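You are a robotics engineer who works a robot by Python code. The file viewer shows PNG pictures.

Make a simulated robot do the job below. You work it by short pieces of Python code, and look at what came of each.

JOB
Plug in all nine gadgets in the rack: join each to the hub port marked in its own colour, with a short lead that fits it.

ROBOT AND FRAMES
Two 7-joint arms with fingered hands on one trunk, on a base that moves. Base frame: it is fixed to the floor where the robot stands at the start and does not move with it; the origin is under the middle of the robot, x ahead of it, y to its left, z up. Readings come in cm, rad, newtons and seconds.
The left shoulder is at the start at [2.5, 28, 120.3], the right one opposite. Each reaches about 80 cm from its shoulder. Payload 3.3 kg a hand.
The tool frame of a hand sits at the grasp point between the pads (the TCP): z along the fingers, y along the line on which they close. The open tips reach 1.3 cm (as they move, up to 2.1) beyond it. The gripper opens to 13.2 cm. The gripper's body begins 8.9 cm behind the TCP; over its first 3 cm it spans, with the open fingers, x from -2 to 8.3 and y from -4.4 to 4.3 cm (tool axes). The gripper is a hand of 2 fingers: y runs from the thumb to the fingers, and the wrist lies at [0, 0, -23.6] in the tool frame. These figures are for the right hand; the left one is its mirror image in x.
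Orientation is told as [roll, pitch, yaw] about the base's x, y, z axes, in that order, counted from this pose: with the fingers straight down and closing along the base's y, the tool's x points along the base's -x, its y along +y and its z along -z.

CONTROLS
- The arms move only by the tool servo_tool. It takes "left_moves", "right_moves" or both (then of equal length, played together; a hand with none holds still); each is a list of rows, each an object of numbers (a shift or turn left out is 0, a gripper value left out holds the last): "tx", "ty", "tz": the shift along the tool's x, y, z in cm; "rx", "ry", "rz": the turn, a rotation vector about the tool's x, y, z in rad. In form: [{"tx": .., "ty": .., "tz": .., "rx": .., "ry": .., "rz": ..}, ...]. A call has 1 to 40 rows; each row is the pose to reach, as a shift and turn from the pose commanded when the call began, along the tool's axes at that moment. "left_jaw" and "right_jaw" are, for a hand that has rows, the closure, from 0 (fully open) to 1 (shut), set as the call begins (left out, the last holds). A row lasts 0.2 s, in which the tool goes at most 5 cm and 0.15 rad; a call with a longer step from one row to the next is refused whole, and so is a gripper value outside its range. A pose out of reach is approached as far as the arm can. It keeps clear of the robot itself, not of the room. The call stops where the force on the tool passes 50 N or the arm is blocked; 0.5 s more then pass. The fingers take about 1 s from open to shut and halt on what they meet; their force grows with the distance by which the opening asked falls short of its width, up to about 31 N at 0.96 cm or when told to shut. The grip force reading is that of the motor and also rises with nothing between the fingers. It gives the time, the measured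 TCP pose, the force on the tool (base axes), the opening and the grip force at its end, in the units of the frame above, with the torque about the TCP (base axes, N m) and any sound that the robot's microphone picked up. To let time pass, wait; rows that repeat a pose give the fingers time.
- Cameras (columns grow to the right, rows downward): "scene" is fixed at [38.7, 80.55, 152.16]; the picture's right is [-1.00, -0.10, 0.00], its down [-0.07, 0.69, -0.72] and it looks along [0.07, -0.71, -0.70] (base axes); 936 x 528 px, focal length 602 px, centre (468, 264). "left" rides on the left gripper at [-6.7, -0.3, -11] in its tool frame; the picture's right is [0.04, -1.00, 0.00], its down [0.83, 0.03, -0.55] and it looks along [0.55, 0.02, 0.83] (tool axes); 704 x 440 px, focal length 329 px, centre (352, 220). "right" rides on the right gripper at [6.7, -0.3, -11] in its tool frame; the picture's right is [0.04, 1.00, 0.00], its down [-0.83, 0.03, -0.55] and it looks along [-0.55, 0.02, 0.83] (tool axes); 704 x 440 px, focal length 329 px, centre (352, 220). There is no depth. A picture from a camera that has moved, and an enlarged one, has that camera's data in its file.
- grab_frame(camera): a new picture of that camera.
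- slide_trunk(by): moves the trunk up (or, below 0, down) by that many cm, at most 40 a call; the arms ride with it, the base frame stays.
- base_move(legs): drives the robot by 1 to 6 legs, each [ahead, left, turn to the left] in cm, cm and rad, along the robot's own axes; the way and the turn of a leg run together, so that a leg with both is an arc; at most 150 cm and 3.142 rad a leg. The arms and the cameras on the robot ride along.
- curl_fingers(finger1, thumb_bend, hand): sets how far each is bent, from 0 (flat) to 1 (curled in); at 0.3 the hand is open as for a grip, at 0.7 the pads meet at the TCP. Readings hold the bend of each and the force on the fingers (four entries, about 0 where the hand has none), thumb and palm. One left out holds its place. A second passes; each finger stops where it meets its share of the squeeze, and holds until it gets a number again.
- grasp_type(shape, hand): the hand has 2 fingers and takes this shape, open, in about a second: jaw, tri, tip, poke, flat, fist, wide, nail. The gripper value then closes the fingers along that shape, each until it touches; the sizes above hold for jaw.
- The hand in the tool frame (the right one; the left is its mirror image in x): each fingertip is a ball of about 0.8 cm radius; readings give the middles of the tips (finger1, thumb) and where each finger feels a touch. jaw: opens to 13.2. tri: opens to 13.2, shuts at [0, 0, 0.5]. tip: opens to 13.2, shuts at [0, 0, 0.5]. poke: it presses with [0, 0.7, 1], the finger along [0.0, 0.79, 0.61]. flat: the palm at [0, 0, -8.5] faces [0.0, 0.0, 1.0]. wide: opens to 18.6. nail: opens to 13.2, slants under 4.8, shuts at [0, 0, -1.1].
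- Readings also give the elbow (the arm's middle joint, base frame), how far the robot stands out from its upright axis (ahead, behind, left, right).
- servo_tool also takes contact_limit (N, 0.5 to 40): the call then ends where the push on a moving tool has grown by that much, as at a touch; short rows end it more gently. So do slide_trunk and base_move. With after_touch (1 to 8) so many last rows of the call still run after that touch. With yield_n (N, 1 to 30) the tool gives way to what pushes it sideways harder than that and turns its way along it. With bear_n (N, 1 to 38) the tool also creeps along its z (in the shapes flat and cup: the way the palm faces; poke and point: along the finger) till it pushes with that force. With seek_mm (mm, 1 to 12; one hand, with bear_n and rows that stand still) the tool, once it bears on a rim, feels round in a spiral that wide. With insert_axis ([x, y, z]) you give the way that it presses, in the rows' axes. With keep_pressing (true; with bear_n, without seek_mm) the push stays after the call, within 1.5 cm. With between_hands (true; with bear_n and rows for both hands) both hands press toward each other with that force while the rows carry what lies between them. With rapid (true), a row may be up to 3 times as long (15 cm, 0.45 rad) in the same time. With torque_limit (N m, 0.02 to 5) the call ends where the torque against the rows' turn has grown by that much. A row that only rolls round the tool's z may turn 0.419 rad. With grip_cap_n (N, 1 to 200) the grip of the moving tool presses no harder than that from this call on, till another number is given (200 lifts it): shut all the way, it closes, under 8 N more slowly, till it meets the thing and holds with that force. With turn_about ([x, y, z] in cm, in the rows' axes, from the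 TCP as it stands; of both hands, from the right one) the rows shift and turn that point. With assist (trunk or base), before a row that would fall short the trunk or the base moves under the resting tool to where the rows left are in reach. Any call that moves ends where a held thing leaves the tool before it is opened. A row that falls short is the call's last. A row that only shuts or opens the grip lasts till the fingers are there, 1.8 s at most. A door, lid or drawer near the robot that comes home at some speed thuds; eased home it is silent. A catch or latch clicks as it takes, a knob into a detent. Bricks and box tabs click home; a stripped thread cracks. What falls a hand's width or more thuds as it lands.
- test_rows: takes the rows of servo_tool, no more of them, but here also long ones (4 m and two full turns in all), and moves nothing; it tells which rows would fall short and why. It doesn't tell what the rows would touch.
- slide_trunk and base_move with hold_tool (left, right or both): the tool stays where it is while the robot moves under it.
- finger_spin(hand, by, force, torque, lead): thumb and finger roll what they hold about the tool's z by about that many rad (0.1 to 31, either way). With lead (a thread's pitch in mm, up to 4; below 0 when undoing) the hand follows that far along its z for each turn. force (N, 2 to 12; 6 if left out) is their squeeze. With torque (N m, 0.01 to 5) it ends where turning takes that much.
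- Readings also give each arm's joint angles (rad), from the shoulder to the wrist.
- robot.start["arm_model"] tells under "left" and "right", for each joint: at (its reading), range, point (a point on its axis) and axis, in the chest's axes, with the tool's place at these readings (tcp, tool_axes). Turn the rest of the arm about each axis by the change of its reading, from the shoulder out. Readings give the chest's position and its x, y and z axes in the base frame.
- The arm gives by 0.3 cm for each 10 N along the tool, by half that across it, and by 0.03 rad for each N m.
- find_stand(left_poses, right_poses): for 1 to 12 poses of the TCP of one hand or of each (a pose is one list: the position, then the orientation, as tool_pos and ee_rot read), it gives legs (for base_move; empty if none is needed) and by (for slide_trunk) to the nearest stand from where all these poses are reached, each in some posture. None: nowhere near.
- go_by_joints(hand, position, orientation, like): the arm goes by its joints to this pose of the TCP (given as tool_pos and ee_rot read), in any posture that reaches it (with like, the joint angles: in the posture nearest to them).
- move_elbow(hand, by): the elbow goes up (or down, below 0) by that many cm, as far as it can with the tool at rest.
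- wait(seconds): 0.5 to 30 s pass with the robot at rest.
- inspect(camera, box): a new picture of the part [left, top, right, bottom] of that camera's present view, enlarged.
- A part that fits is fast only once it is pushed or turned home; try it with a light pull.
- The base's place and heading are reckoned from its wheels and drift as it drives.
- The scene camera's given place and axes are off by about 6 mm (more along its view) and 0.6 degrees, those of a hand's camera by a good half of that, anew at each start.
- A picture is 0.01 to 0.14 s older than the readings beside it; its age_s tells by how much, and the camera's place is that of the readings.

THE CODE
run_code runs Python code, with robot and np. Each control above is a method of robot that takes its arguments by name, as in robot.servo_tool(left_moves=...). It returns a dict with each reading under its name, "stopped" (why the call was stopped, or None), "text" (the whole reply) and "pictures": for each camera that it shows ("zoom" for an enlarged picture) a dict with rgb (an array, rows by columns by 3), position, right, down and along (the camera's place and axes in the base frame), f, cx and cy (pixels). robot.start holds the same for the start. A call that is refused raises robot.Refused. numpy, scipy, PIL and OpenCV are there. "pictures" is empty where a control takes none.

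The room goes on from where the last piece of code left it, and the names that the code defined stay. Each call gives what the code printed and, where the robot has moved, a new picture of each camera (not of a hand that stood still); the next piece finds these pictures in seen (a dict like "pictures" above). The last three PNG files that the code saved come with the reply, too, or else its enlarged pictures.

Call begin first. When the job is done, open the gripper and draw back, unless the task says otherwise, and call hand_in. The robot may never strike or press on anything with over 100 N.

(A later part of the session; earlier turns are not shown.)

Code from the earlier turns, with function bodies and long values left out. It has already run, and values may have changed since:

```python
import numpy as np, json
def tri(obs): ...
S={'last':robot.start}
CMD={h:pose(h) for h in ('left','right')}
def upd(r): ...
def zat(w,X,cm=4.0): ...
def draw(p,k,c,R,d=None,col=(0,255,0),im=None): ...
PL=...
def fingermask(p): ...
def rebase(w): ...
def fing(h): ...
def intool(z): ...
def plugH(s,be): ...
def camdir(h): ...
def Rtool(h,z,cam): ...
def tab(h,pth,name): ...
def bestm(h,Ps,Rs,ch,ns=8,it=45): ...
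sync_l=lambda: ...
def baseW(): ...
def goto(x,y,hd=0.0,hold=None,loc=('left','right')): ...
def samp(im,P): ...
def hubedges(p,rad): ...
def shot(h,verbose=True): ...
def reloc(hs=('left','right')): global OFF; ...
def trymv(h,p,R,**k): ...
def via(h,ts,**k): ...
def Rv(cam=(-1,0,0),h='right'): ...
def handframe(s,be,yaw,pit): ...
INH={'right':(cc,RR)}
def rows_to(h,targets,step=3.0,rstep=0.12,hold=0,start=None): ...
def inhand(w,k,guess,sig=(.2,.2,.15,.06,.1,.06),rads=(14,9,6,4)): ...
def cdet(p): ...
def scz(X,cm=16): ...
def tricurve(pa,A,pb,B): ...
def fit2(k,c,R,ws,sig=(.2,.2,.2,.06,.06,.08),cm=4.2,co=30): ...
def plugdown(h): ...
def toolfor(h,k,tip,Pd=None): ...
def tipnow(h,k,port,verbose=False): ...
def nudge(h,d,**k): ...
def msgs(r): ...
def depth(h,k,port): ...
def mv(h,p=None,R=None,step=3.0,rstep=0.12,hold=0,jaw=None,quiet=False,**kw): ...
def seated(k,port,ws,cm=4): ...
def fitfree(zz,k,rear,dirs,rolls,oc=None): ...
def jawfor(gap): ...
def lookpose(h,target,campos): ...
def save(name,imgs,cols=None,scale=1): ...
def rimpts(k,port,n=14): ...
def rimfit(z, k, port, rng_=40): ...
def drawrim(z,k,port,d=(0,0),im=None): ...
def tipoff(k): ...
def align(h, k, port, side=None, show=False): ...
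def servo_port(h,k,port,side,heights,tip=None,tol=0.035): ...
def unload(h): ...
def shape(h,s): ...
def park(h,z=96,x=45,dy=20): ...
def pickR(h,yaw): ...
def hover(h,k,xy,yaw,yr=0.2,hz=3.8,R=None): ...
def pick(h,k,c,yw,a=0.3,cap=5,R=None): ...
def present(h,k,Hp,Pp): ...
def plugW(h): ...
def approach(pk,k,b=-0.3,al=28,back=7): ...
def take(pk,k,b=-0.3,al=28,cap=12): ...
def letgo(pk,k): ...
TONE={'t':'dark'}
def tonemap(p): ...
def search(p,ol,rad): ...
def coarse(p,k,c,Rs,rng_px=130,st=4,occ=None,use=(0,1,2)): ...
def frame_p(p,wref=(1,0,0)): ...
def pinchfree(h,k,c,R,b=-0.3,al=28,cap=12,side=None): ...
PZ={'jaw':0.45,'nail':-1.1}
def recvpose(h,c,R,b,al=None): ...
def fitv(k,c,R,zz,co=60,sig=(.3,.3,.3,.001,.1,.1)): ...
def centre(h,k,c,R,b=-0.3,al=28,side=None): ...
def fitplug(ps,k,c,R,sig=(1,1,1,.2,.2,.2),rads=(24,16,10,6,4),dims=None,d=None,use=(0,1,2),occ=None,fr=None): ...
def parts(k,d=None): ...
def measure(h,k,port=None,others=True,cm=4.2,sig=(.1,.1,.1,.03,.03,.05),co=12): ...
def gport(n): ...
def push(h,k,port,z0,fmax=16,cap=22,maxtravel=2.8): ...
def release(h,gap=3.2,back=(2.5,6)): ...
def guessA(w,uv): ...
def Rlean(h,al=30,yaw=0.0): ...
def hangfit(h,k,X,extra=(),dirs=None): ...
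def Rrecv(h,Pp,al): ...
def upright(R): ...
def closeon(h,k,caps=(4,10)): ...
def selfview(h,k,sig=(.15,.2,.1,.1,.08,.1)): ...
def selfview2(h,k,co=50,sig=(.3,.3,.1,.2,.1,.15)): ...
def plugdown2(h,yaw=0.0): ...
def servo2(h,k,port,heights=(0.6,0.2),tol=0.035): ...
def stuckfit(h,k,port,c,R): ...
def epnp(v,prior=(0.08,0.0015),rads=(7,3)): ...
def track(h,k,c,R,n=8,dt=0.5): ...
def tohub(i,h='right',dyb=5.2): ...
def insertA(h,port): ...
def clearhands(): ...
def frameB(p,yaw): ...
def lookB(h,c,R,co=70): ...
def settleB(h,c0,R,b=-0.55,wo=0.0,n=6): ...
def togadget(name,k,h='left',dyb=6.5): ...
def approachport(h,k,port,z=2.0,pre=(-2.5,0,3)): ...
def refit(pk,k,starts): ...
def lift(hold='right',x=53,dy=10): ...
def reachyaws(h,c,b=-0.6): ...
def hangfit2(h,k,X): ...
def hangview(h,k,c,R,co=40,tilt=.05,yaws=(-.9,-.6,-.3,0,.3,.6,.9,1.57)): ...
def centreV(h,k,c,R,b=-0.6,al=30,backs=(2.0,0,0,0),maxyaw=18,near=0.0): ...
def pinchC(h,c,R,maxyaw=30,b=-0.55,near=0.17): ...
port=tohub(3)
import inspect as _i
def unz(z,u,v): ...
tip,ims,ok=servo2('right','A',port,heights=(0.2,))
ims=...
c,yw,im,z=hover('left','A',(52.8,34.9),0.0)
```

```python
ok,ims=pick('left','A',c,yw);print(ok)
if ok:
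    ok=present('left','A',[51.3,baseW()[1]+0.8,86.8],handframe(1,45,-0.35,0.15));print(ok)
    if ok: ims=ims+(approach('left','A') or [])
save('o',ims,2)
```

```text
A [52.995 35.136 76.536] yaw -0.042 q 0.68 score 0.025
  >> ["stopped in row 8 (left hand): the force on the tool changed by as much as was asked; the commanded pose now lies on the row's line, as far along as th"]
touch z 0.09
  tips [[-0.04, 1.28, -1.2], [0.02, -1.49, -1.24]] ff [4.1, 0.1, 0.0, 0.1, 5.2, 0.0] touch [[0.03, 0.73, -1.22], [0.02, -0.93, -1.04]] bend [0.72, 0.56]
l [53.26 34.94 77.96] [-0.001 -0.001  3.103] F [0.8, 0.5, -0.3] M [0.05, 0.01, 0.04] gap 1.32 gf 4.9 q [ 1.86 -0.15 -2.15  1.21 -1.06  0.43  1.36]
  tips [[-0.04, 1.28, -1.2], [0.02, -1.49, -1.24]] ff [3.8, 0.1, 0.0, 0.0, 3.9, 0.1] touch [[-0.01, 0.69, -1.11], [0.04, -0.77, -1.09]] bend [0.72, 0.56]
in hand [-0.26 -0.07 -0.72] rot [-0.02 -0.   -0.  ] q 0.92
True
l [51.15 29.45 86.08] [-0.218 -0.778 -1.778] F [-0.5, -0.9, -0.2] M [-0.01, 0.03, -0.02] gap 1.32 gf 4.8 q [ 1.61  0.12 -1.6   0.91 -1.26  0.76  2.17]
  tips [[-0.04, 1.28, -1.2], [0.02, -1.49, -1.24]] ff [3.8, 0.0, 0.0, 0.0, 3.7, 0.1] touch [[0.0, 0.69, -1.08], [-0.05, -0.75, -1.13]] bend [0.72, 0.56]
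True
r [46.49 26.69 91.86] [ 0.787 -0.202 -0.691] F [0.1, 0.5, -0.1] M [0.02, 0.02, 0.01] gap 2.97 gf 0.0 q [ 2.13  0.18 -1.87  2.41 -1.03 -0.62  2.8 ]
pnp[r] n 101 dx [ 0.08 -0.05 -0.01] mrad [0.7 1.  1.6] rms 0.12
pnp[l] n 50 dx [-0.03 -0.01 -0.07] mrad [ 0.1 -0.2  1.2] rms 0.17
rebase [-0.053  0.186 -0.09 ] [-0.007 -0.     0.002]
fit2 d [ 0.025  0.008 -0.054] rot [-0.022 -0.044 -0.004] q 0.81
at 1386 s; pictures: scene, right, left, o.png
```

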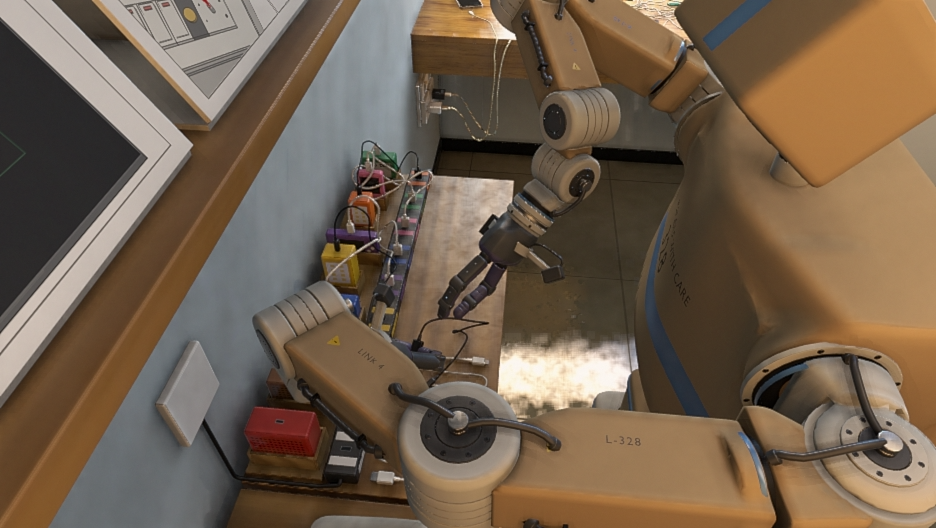

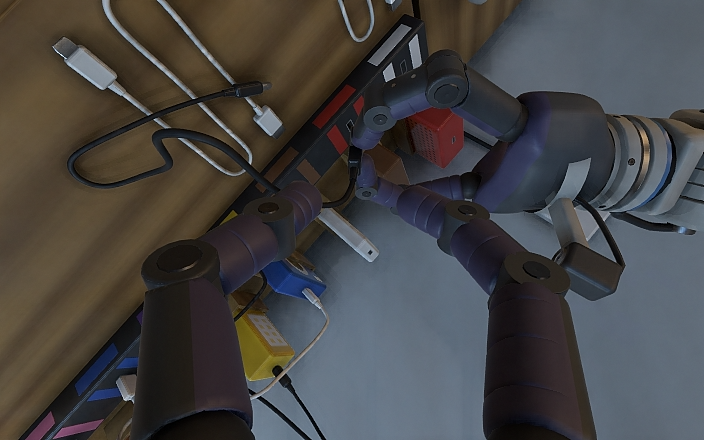

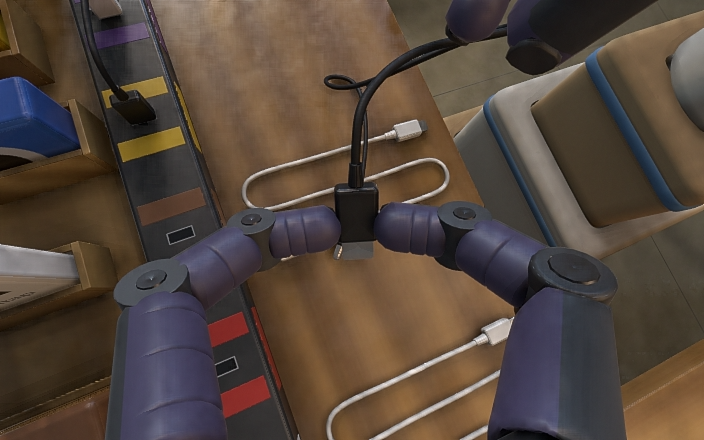

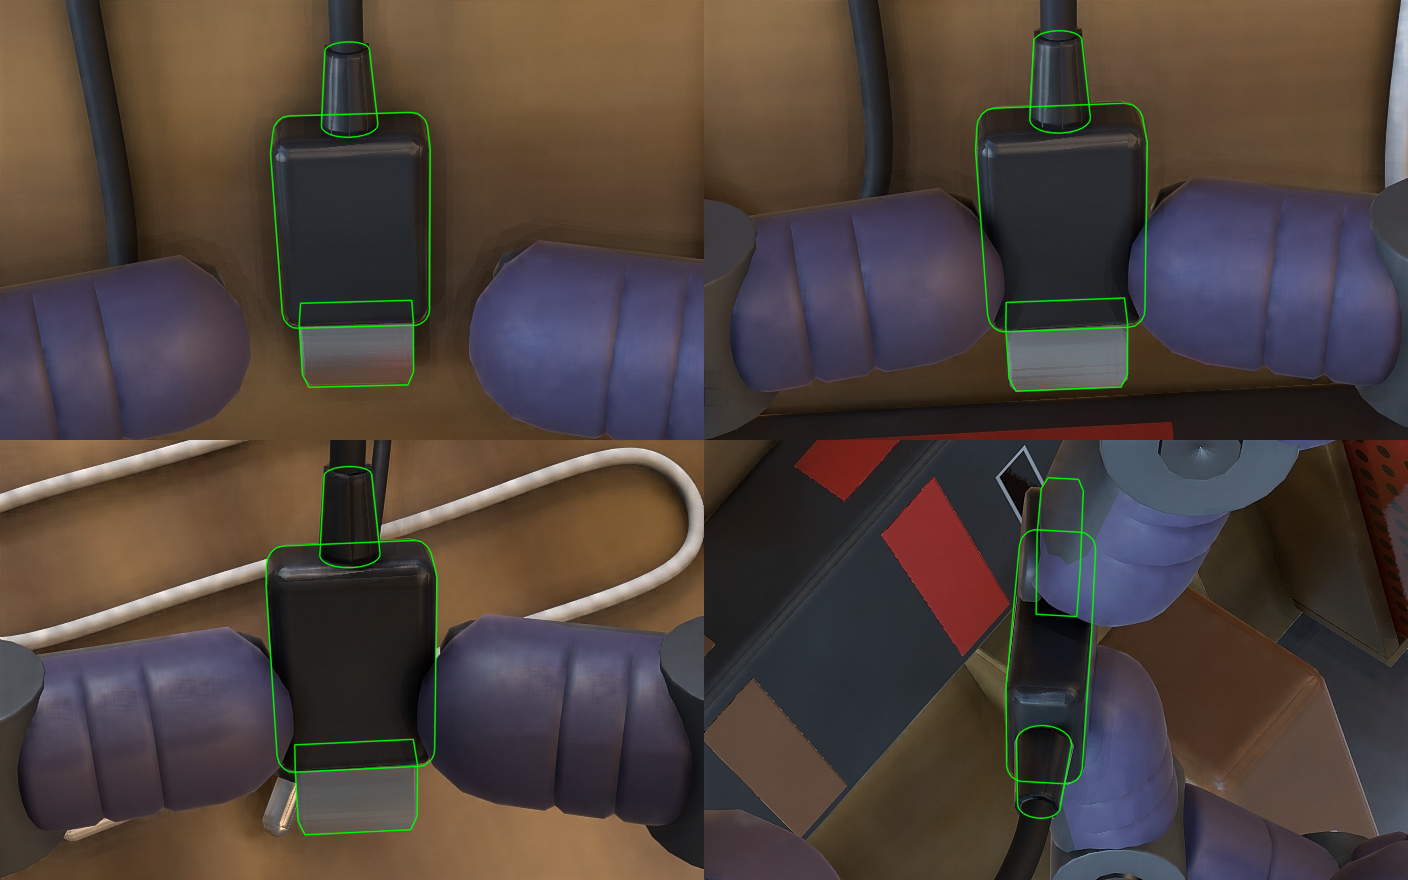

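```python
ok,ims=take('left','A');print(ok)
if ok: ims=ims+letgo('left','A')
save('o',ims,2)
```

```text
fit2 d [-0.007 -0.004  0.004] rot [-0.016 -0.052  0.003] q 0.79
r [50.95 29.1  87.33] [ 0.898 -0.208 -0.708] F [0.8, -0.7, 0.7] M [0.03, -0.03, 0.04] gap 0.17 gf 12.3 q [ 1.84  0.26 -1.95  2.22 -0.74 -0.86  2.31]
  tips [[-0.04, 1.02, 0.55], [-0.02, -0.87, 0.48]] ff [11.3, 0.0, 0.1, 0.0, 12.1, 0.1] touch [[0.06, 0.4, 0.52], [-0.02, -0.34, 0.46]] bend [0.69, 0.7]
True
  tips [[-0.04, 1.02, 0.55], [-0.02, -0.87, 0.48]] ff [12.0, 0.0, 0.0, 0.0, 12.0, 0.0] touch [[-0.04, 0.49, 0.48], [-0.04, -0.26, 0.49]] bend [0.69, 0.7]
pnp[r] n 100 dx [ 0.   -0.3   0.12] mrad [0.7 0.4 0.6] rms 0.19
pnp[l] n 84 dx [-0.11  0.01 -0.04] mrad [ 0.2 -0.5  0.6] rms 0.21
fit2 d [ 0.039 -0.003  0.114] rot [0.004 0.036 0.016] q 0.74
pinch in plug [-0.33  0.01 -0.13] closing [-0.036  0.005  0.999] alpha 29.0
at 1405 s; pictures: scene, right, left, o.png
```

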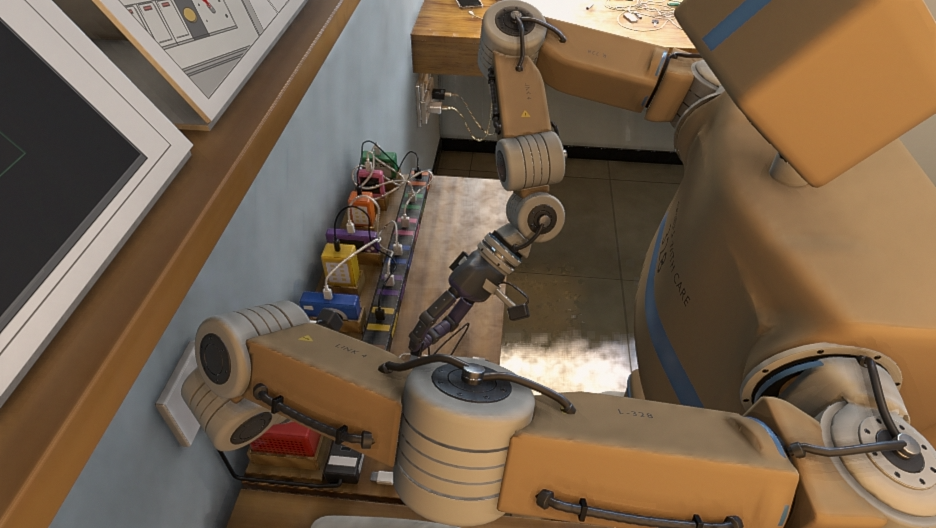

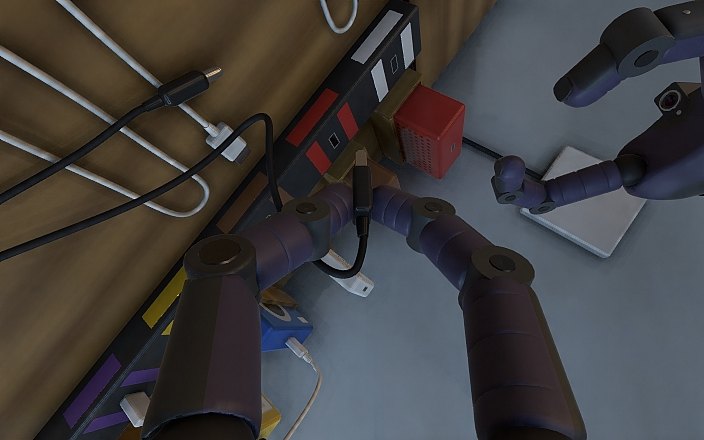

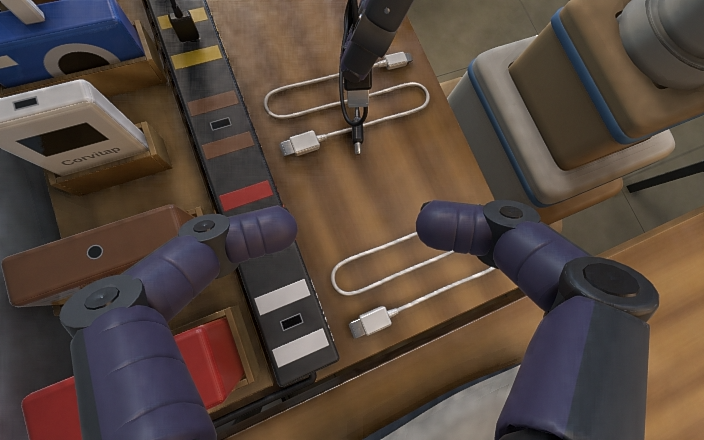

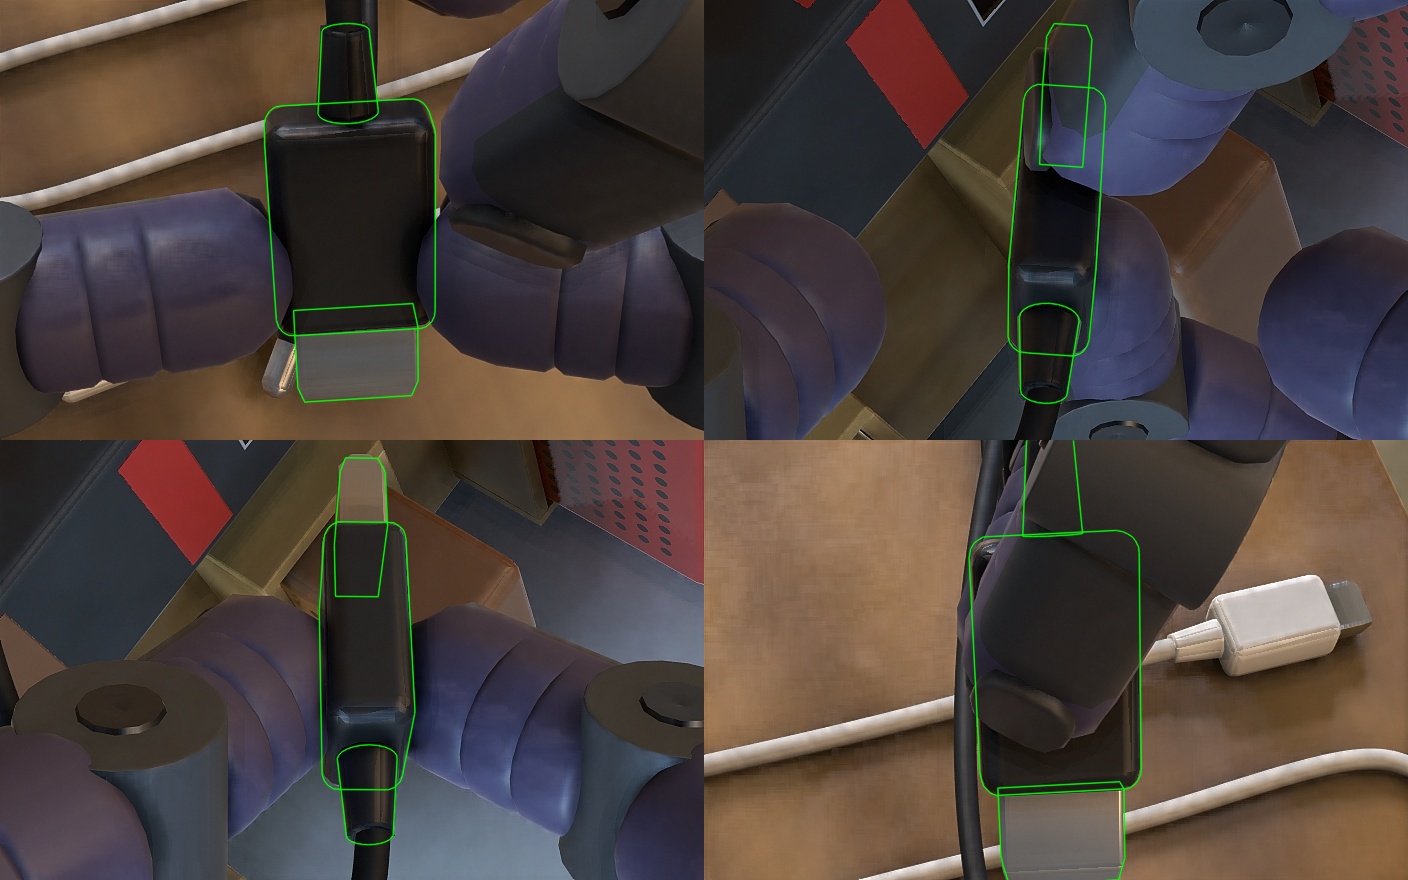

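```python
pr,Rr=CMD['right'];print(pr,Rr.round(2))
P=np.array([53,39,119.])
for d in (0,9,14,23.6): print(d,(P-d*Rr[:,2]).round(1))
print('cam',P+Rr@np.array([6.7,-.3,-11]))
print(S['last'].get('right_elbow'),[k for k in S['last'].keys()])
print(robot.test_rows(right_moves=rows_to('right',[(P,Rr)],step=8,rstep=0.25))['text'])
```

```text
[50.825 29.448 87.33 ] [[-0.74  0.28  0.6 ]
 [ 0.64  0.58  0.51]
 [-0.2   0.77 -0.61]]
0 [ 53.  39. 119.]
9 [ 47.6  34.4 124.5]
14 [ 44.5  31.8 127.5]
23.6 [ 38.7  26.9 133.4]
cam [ 41.275  37.446 124.107]
[40.96, -3.96, 115.88] ['stopped', 'text', 'clock', 'left_tool_pos', 'left_ee_rot', 'left_wrist_force', 'left_moment', 'left_finger_gap', 'left_gripper_force', 'left_shape', 'left_bend', 'left_finger forces', 'left_fingertips', 'left_joint angles', 'left_elbow', 'right_tool_pos', 'right_ee_rot', 'right_wrist_force', 'right_moment', 'right_finger_gap', 'right_gripper_force', 'right_shape', 'right_bend', 'right_finger forces', 'right_fingertips', 'right_touch', 'right_joint angles', 'right_elbow', "left joints allow a turn about the tool's z of", 'trunk travel left (down, up)', 'robot x, y, heading', 'stands out', 'chest position', 'chest axes', 'pictures']
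every row is in reach
right fingertips at the last pose, as now bent (base frame): [[53.4, 39.4, 119.4], [52.8, 38.2, 118.0]]
at 1408 s; pictures: scene
```

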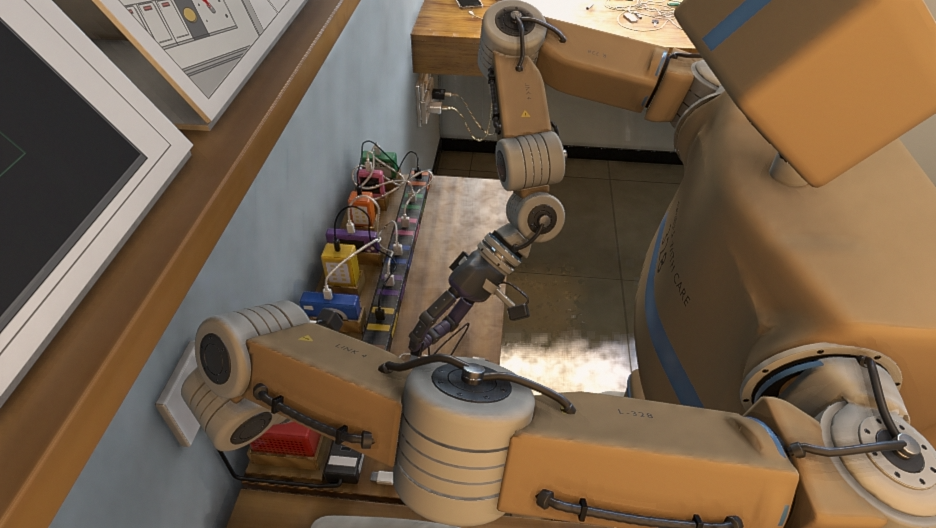

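```python
ok,X=lift();print(ok,X)
shape('left','nail');mv('left',jaw=jawfor(3.1),hold=2,grip_cap_n=200,quiet=True)
upd(robot.wait(seconds=3))
w=shot('left');rebase(w);z1=zat(w,X,7);z2=scz(X,8)
save('o',[z1,z2],2)
```

```text
r [ 53.08  38.7  118.99] [ 0.898 -0.207 -0.707] F [-0.5, -0.3, -0.2] M [0.01, 0.01, 0.0] gap 0.17 gf 12.4 q [ 2.53  0.01 -1.58  1.5  -1.03  0.15  2.4 ]
  tips [[-0.04, 1.02, 0.55], [-0.02, -0.87, 0.48]] ff [11.9, 0.0, 0.1, 0.0, 12.1, 0.0] touch [[0.07, 0.48, 0.47], [0.01, -0.29, 0.49]] bend [0.69, 0.7]
True [51.95  33.712 85.4  ]
pnp[l] n 127 dx [ 0.09 -0.02 -0.11] mrad [ 0.2  0.3 -0.2] rms 0.25
rebase [ 0.034  0.044 -0.021] [0.003 0.004 0.001]
at 1443 s; pictures: scene, right, left, o.png
```

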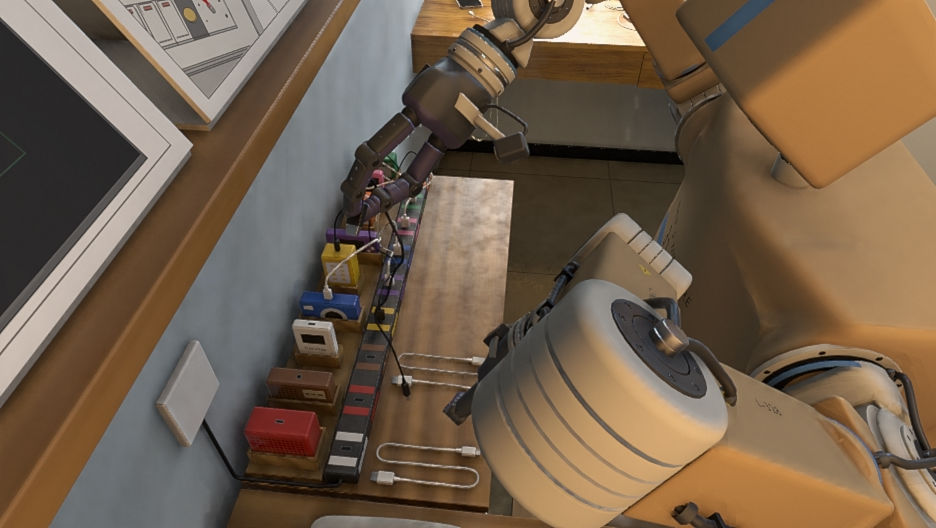

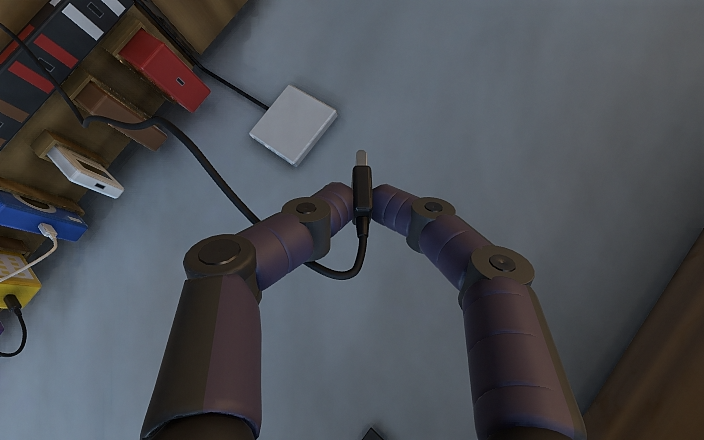

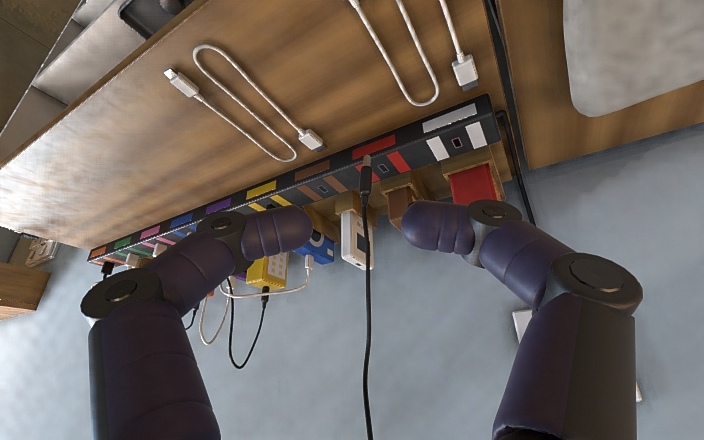

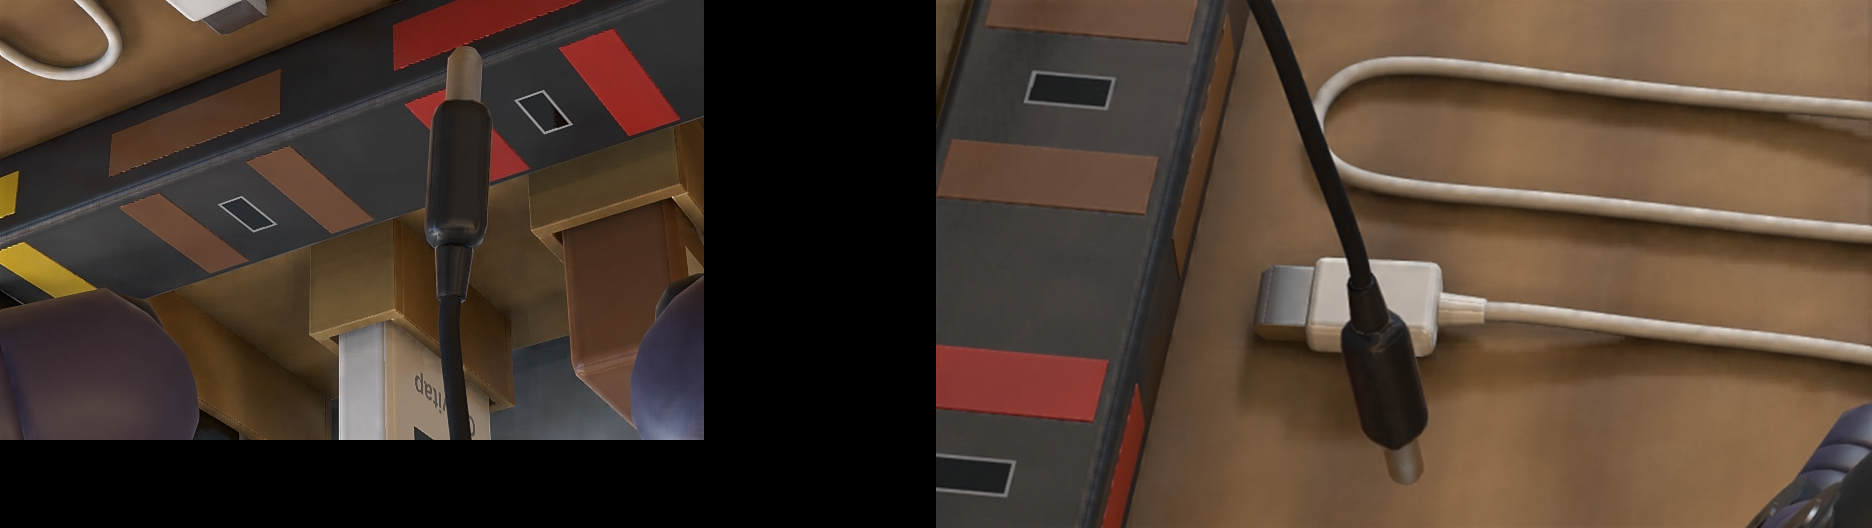

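```python
t1,e1=tri([(z1,464,52),(z2,469,478)]);t2,e2=tri([(z1,454,243),(z2,436,325)]);c,e3=tri([(z1,458,170),(z2,448,381)])
p=(t1-t2)/np.linalg.norm(t1-t2);print(t1,t2,c,p,e1,e2,e3)
out=[]
for yw in (-.8,-.6,-.4,-.2,0,.2,.4,.6):
    R=frameB(p,yw);cc,RR,_,q=fitplug([z1,z2],'B',c,R,sig=(.2,.2,.2,.001,.05,.05),rads=(12,8,5,4),occ=[fingermask(z1),fingermask(z2)]);out.append((q,cc,RR));print(yw,round(q,2),cc.round(2),RR[:,0].round(2))
q,c,R=max(out,key=lambda x:x[0])
zz=zat(w,c,3.0)
save('o',[draw(z1,'B',c,R),draw(z2,'B',c,R),zz],2)
```

```text
[51.69  35.971 83.154] [52.06  35.459 86.332] [51.933 35.635 85.146] [-0.114  0.158 -0.981] [0.017, 0.017] [0.002, 0.002] [0.009, 0.009]
-0.8 0.99 [51.91 35.66 85.26] [-0.13  0.17 -0.98]
-0.6 0.99 [51.91 35.66 85.26] [-0.13  0.17 -0.98]
-0.4 0.97 [51.91 35.66 85.27] [-0.13  0.17 -0.98]
-0.2 0.97 [51.91 35.66 85.27] [-0.13  0.17 -0.98]
0 0.97 [51.91 35.66 85.26] [-0.13  0.17 -0.98]
0.2 0.99 [51.91 35.66 85.26] [-0.13  0.17 -0.98]
0.4 0.97 [51.91 35.66 85.27] [-0.13  0.17 -0.98]
0.6 0.97 [51.91 35.66 85.27] [-0.13  0.17 -0.98]
at 1443 s; pictures: o.png
```

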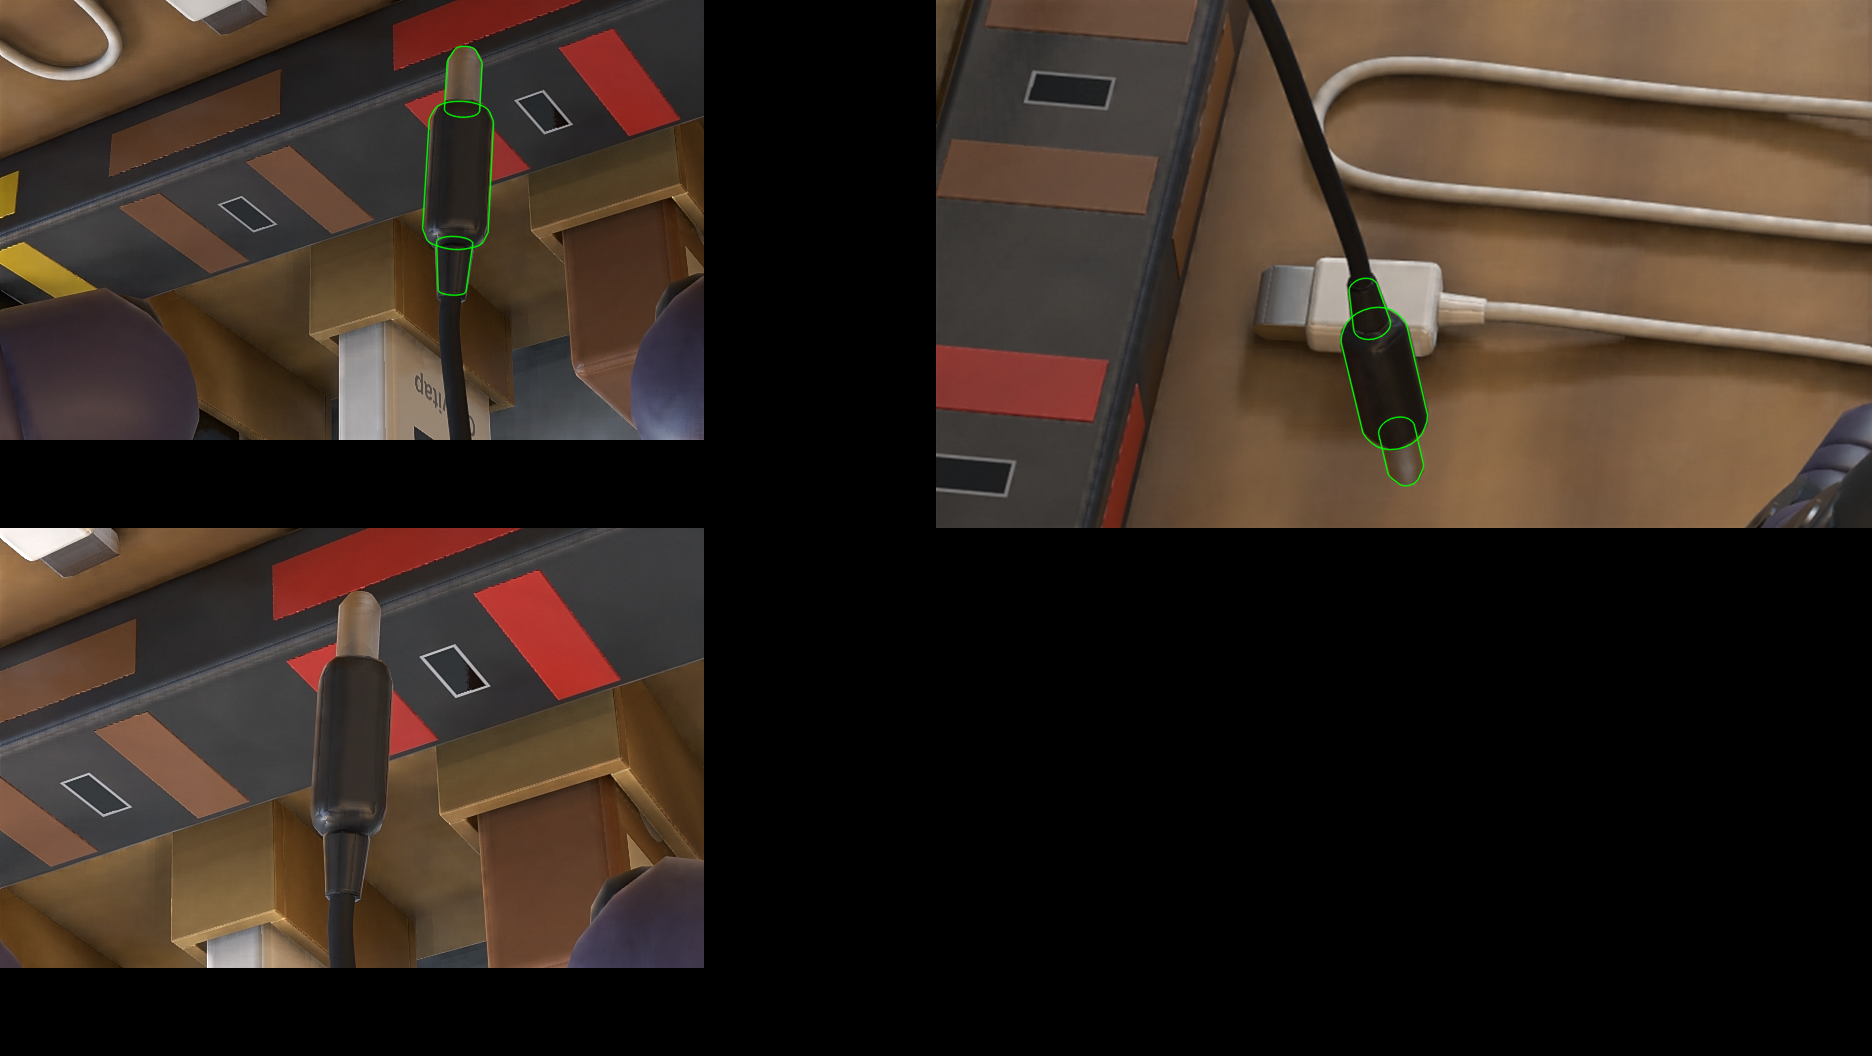

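```python
p=R[:,0];R=frameB(p,-0.32)
pq,Rq=recvpose('left',c,R,-0.55,31);side=Rq[:,0]*camdir('left')
print(via('left',[(pq-6*Rq[:,2]+3*side,Rq),(pq-3*Rq[:,2]+1*side,Rq)],step=1.2,hold=2))
w=shot('left');rebase(w)
c2,R2,q,z=lookB('left',c,R);print(c2,q)
save('o',[draw(z,'B',c2,R2),zat(w,c2,2.4)],2)
```

```text
l [50.47 35.65 87.27] [-0.128  0.359  2.774] F [0.3, 1.1, -0.3] M [-0.01, 0.02, -0.01] gap 3.19 gf 0.1 q [ 2.15 -0.02 -1.97  1.9  -1.14  0.01  1.54]
True
pnp[l] n 97 dx [-0.03 -0.12  0.02] mrad [ 0.3 -0.5 -1.7] rms 0.22
rebase [-0.053 -0.11   0.061] [ 0.003  0.003 -0.005]
[51.907 35.613 85.249] 0.9150943396226415
at 1446 s; pictures: scene, left, o.png
```

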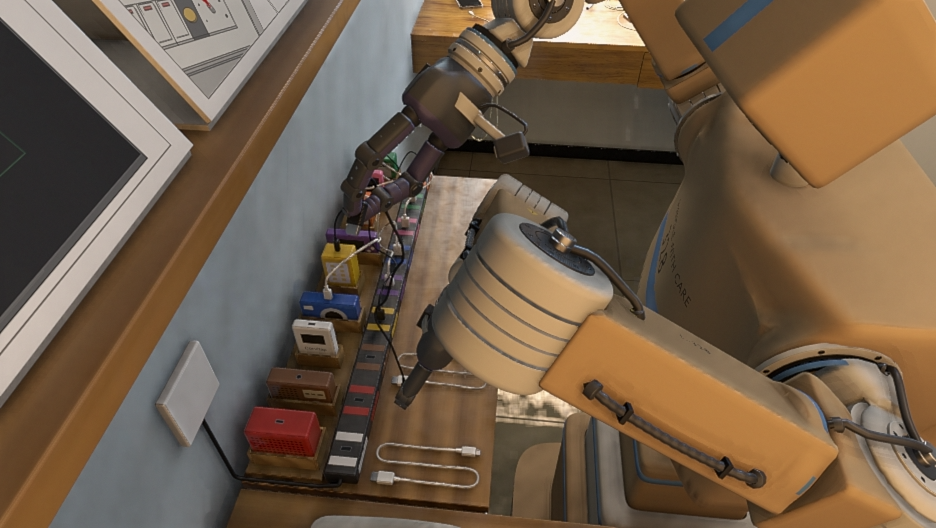

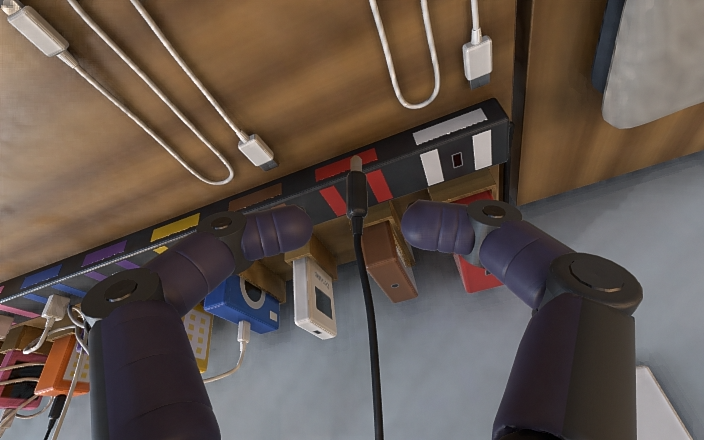

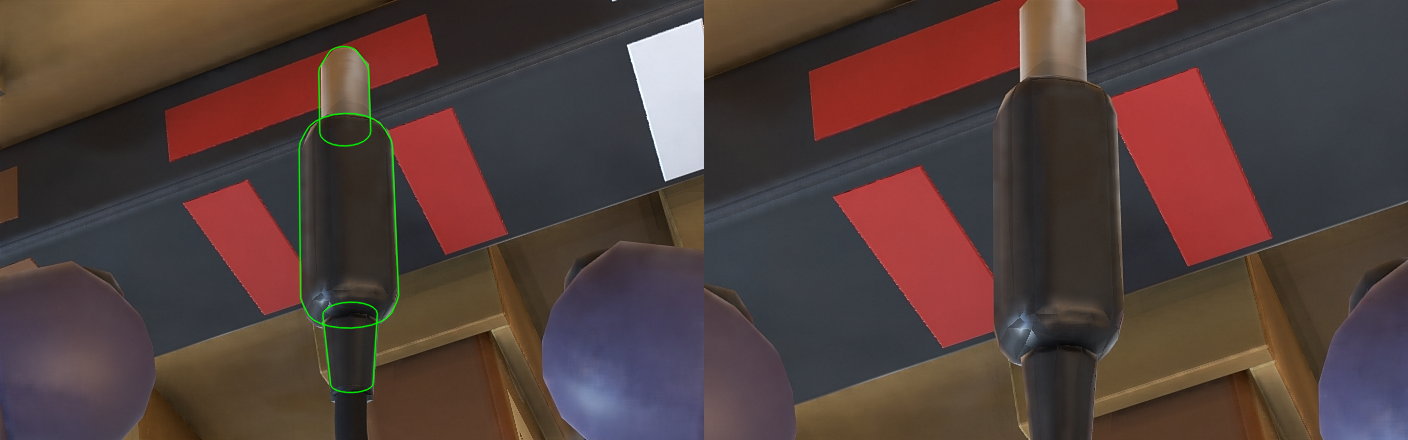

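```python
c=c2;R=frameB(R2[:,0],-0.5)
pq,Rq=recvpose('left',c,R,-0.55,31);side=Rq[:,0]*camdir('left')
print(via('left',[(pq-3*Rq[:,2]+1*side,Rq)],step=0.8,rstep=0.06,hold=1))
c,R,ims=centre('left','B',c,R,b=-0.55,al=31)
mv('left',jaw=jawfor(2.2),hold=4,quiet=True);mv('left',jaw=jawfor(1.45),hold=4,quiet=True);fing('left')
upd(robot.wait(seconds=5))
c0=c.copy();c2,R2,z=settleB('left',c0,R)
save('o',[draw(z,'B',c2,R2),zat(shot('left',False),c2,2.4)],2)
```

```text
l [50.6  36.15 87.14] [-0.089  0.354  2.613] F [-0.1, 0.1, 1.2] M [-0.02, -0.02, 0.0] gap 3.19 gf 0.0 q [ 2.16  0.09 -2.    1.95 -1.04 -0.    1.33]
True
moved [-0.02  0.02 -0.01] err [-0.05 -0.04  0.07] q 0.7
moved [0.   0.02 0.01] err [-0.    0.07  0.03] q 0.69
moved [ 0.01  0.02 -0.01] err [ 0.    0.02 -0.04] q 0.75
  tips [[0.03, 1.53, -1.05], [0.07, -1.61, -1.09]] ff [0.0, 0.0, 0.0, 0.0, 0.0, 0.1] touch None bend [0.71, 0.55]
[ 0.02  0.19 -0.03] 0.82 err [-0.    0.26 -0.07]
[ 0.02  0.13 -0.03] 0.86 err [ 0.08 -0.12 -0.02]
[ 0.04  0.06 -0.03] 0.86 err [ 0.01 -0.04  0.01]
at 1465 s; pictures: scene, left, o.png
```

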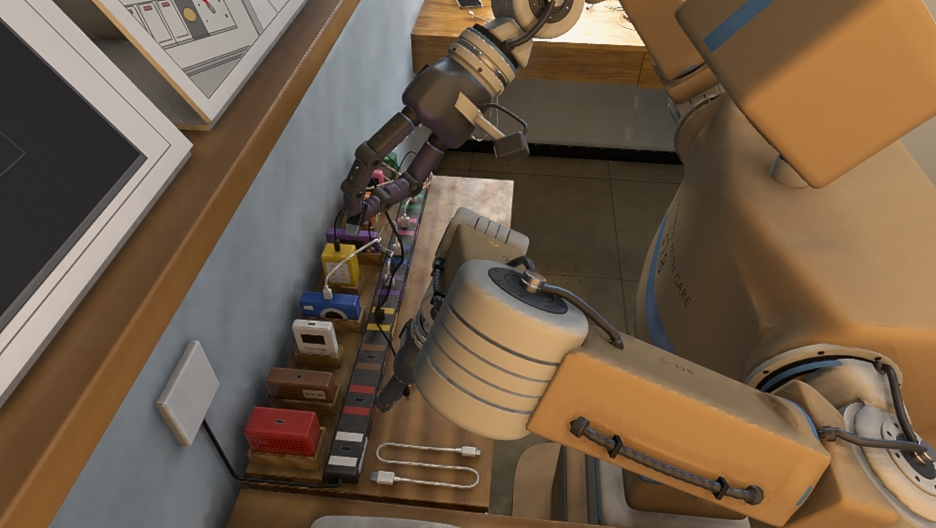

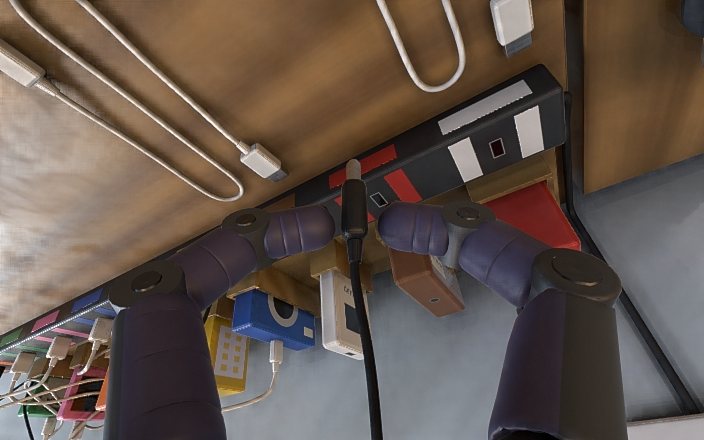

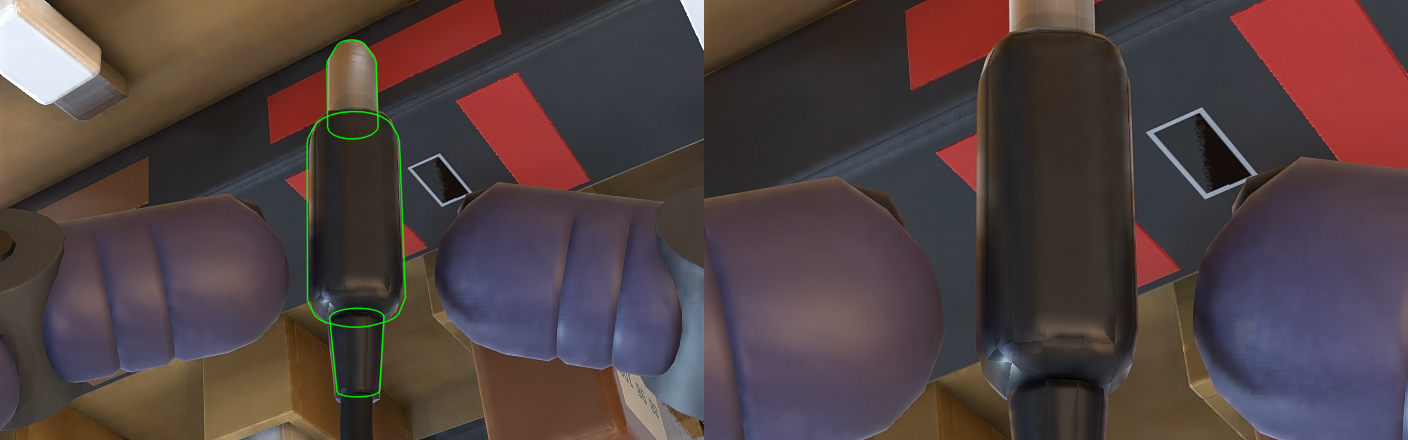

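```python
c2,R2,z=settleB('left',c0,R,n=3);inh0=INH['left']
mv('left',jaw=1.0,hold=9,grip_cap_n=2,quiet=True);fing('left');ims=[selfview2('left','B')]
f=S['last']['left_finger forces']
if min(f[0],f[4])>0.8:
    for cp in (5,10):
        mv('left',jaw=1.0,hold=4,grip_cap_n=cp,quiet=True);fing('left');ims.append(selfview2('left','B'))
print(inh0[0],INH['left'][0])
save('o',ims,2)
```

```text
[ 0.04  0.04 -0.03] 0.84 err [ 0.01 -0.07  0.01]
  tips [[0.01, 0.83, -1.07], [-0.1, -1.05, -1.06]] ff [2.0, 0.0, 0.1, 0.1, 2.0, 0.0] touch [[-0.05, 0.44, -1.06], [0.02, -0.47, -1.16]] bend [0.74, 0.59]
pinch in plug [-0.6  -0.    0.14] closing [-0.017  0.002  1.   ] alpha 32.1 q 0.61
  touch in plug [array([-0.55, -0.02,  0.58]), array([-0.65, -0.02, -0.33])] tips [array([-0.59,  0.03,  0.97]), array([-0.49, -0.07, -0.91])]
  tips [[0.01, 0.83, -1.07], [-0.1, -1.05, -1.06]] ff [4.2, 0.0, 0.1, 0.0, 4.2, 0.0] touch [[-0.01, 0.44, -0.74], [0.05, -0.5, -0.74]] bend [0.74, 0.59]
pinch in plug [-0.85 -0.36  0.05] closing [-0.052  0.002  0.999] alpha 32.1 q 0.66
  touch in plug [array([-0.56, -0.18,  0.5 ]), array([-0.55, -0.13, -0.44])] tips [array([-0.87, -0.33,  0.88]), array([-0.71, -0.43, -1.  ])]
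  tips [[0.01, 0.83, -1.07], [-0.05, -0.96, -1.09]] ff [8.7, 0.0, 0.1, 0.1, 8.7, 0.0] touch [[-0.04, 0.49, -0.51], [-0.04, -0.43, -0.57]] bend [0.74, 0.87]
pinch in plug [-0.74 -0.36 -0.  ] closing [-0.064 -0.001  0.998] alpha 35.3 q 0.75
  touch in plug [array([-0.26, -0.05,  0.52]), array([-0.25, -0.09, -0.4 ])] tips [array([-0.77, -0.33,  0.83]), array([-0.64, -0.39, -0.96])]
[-0.362  0.008 -0.674] [-0.129 -0.046 -0.292]
at 1474 s; pictures: scene, left, o.png
```

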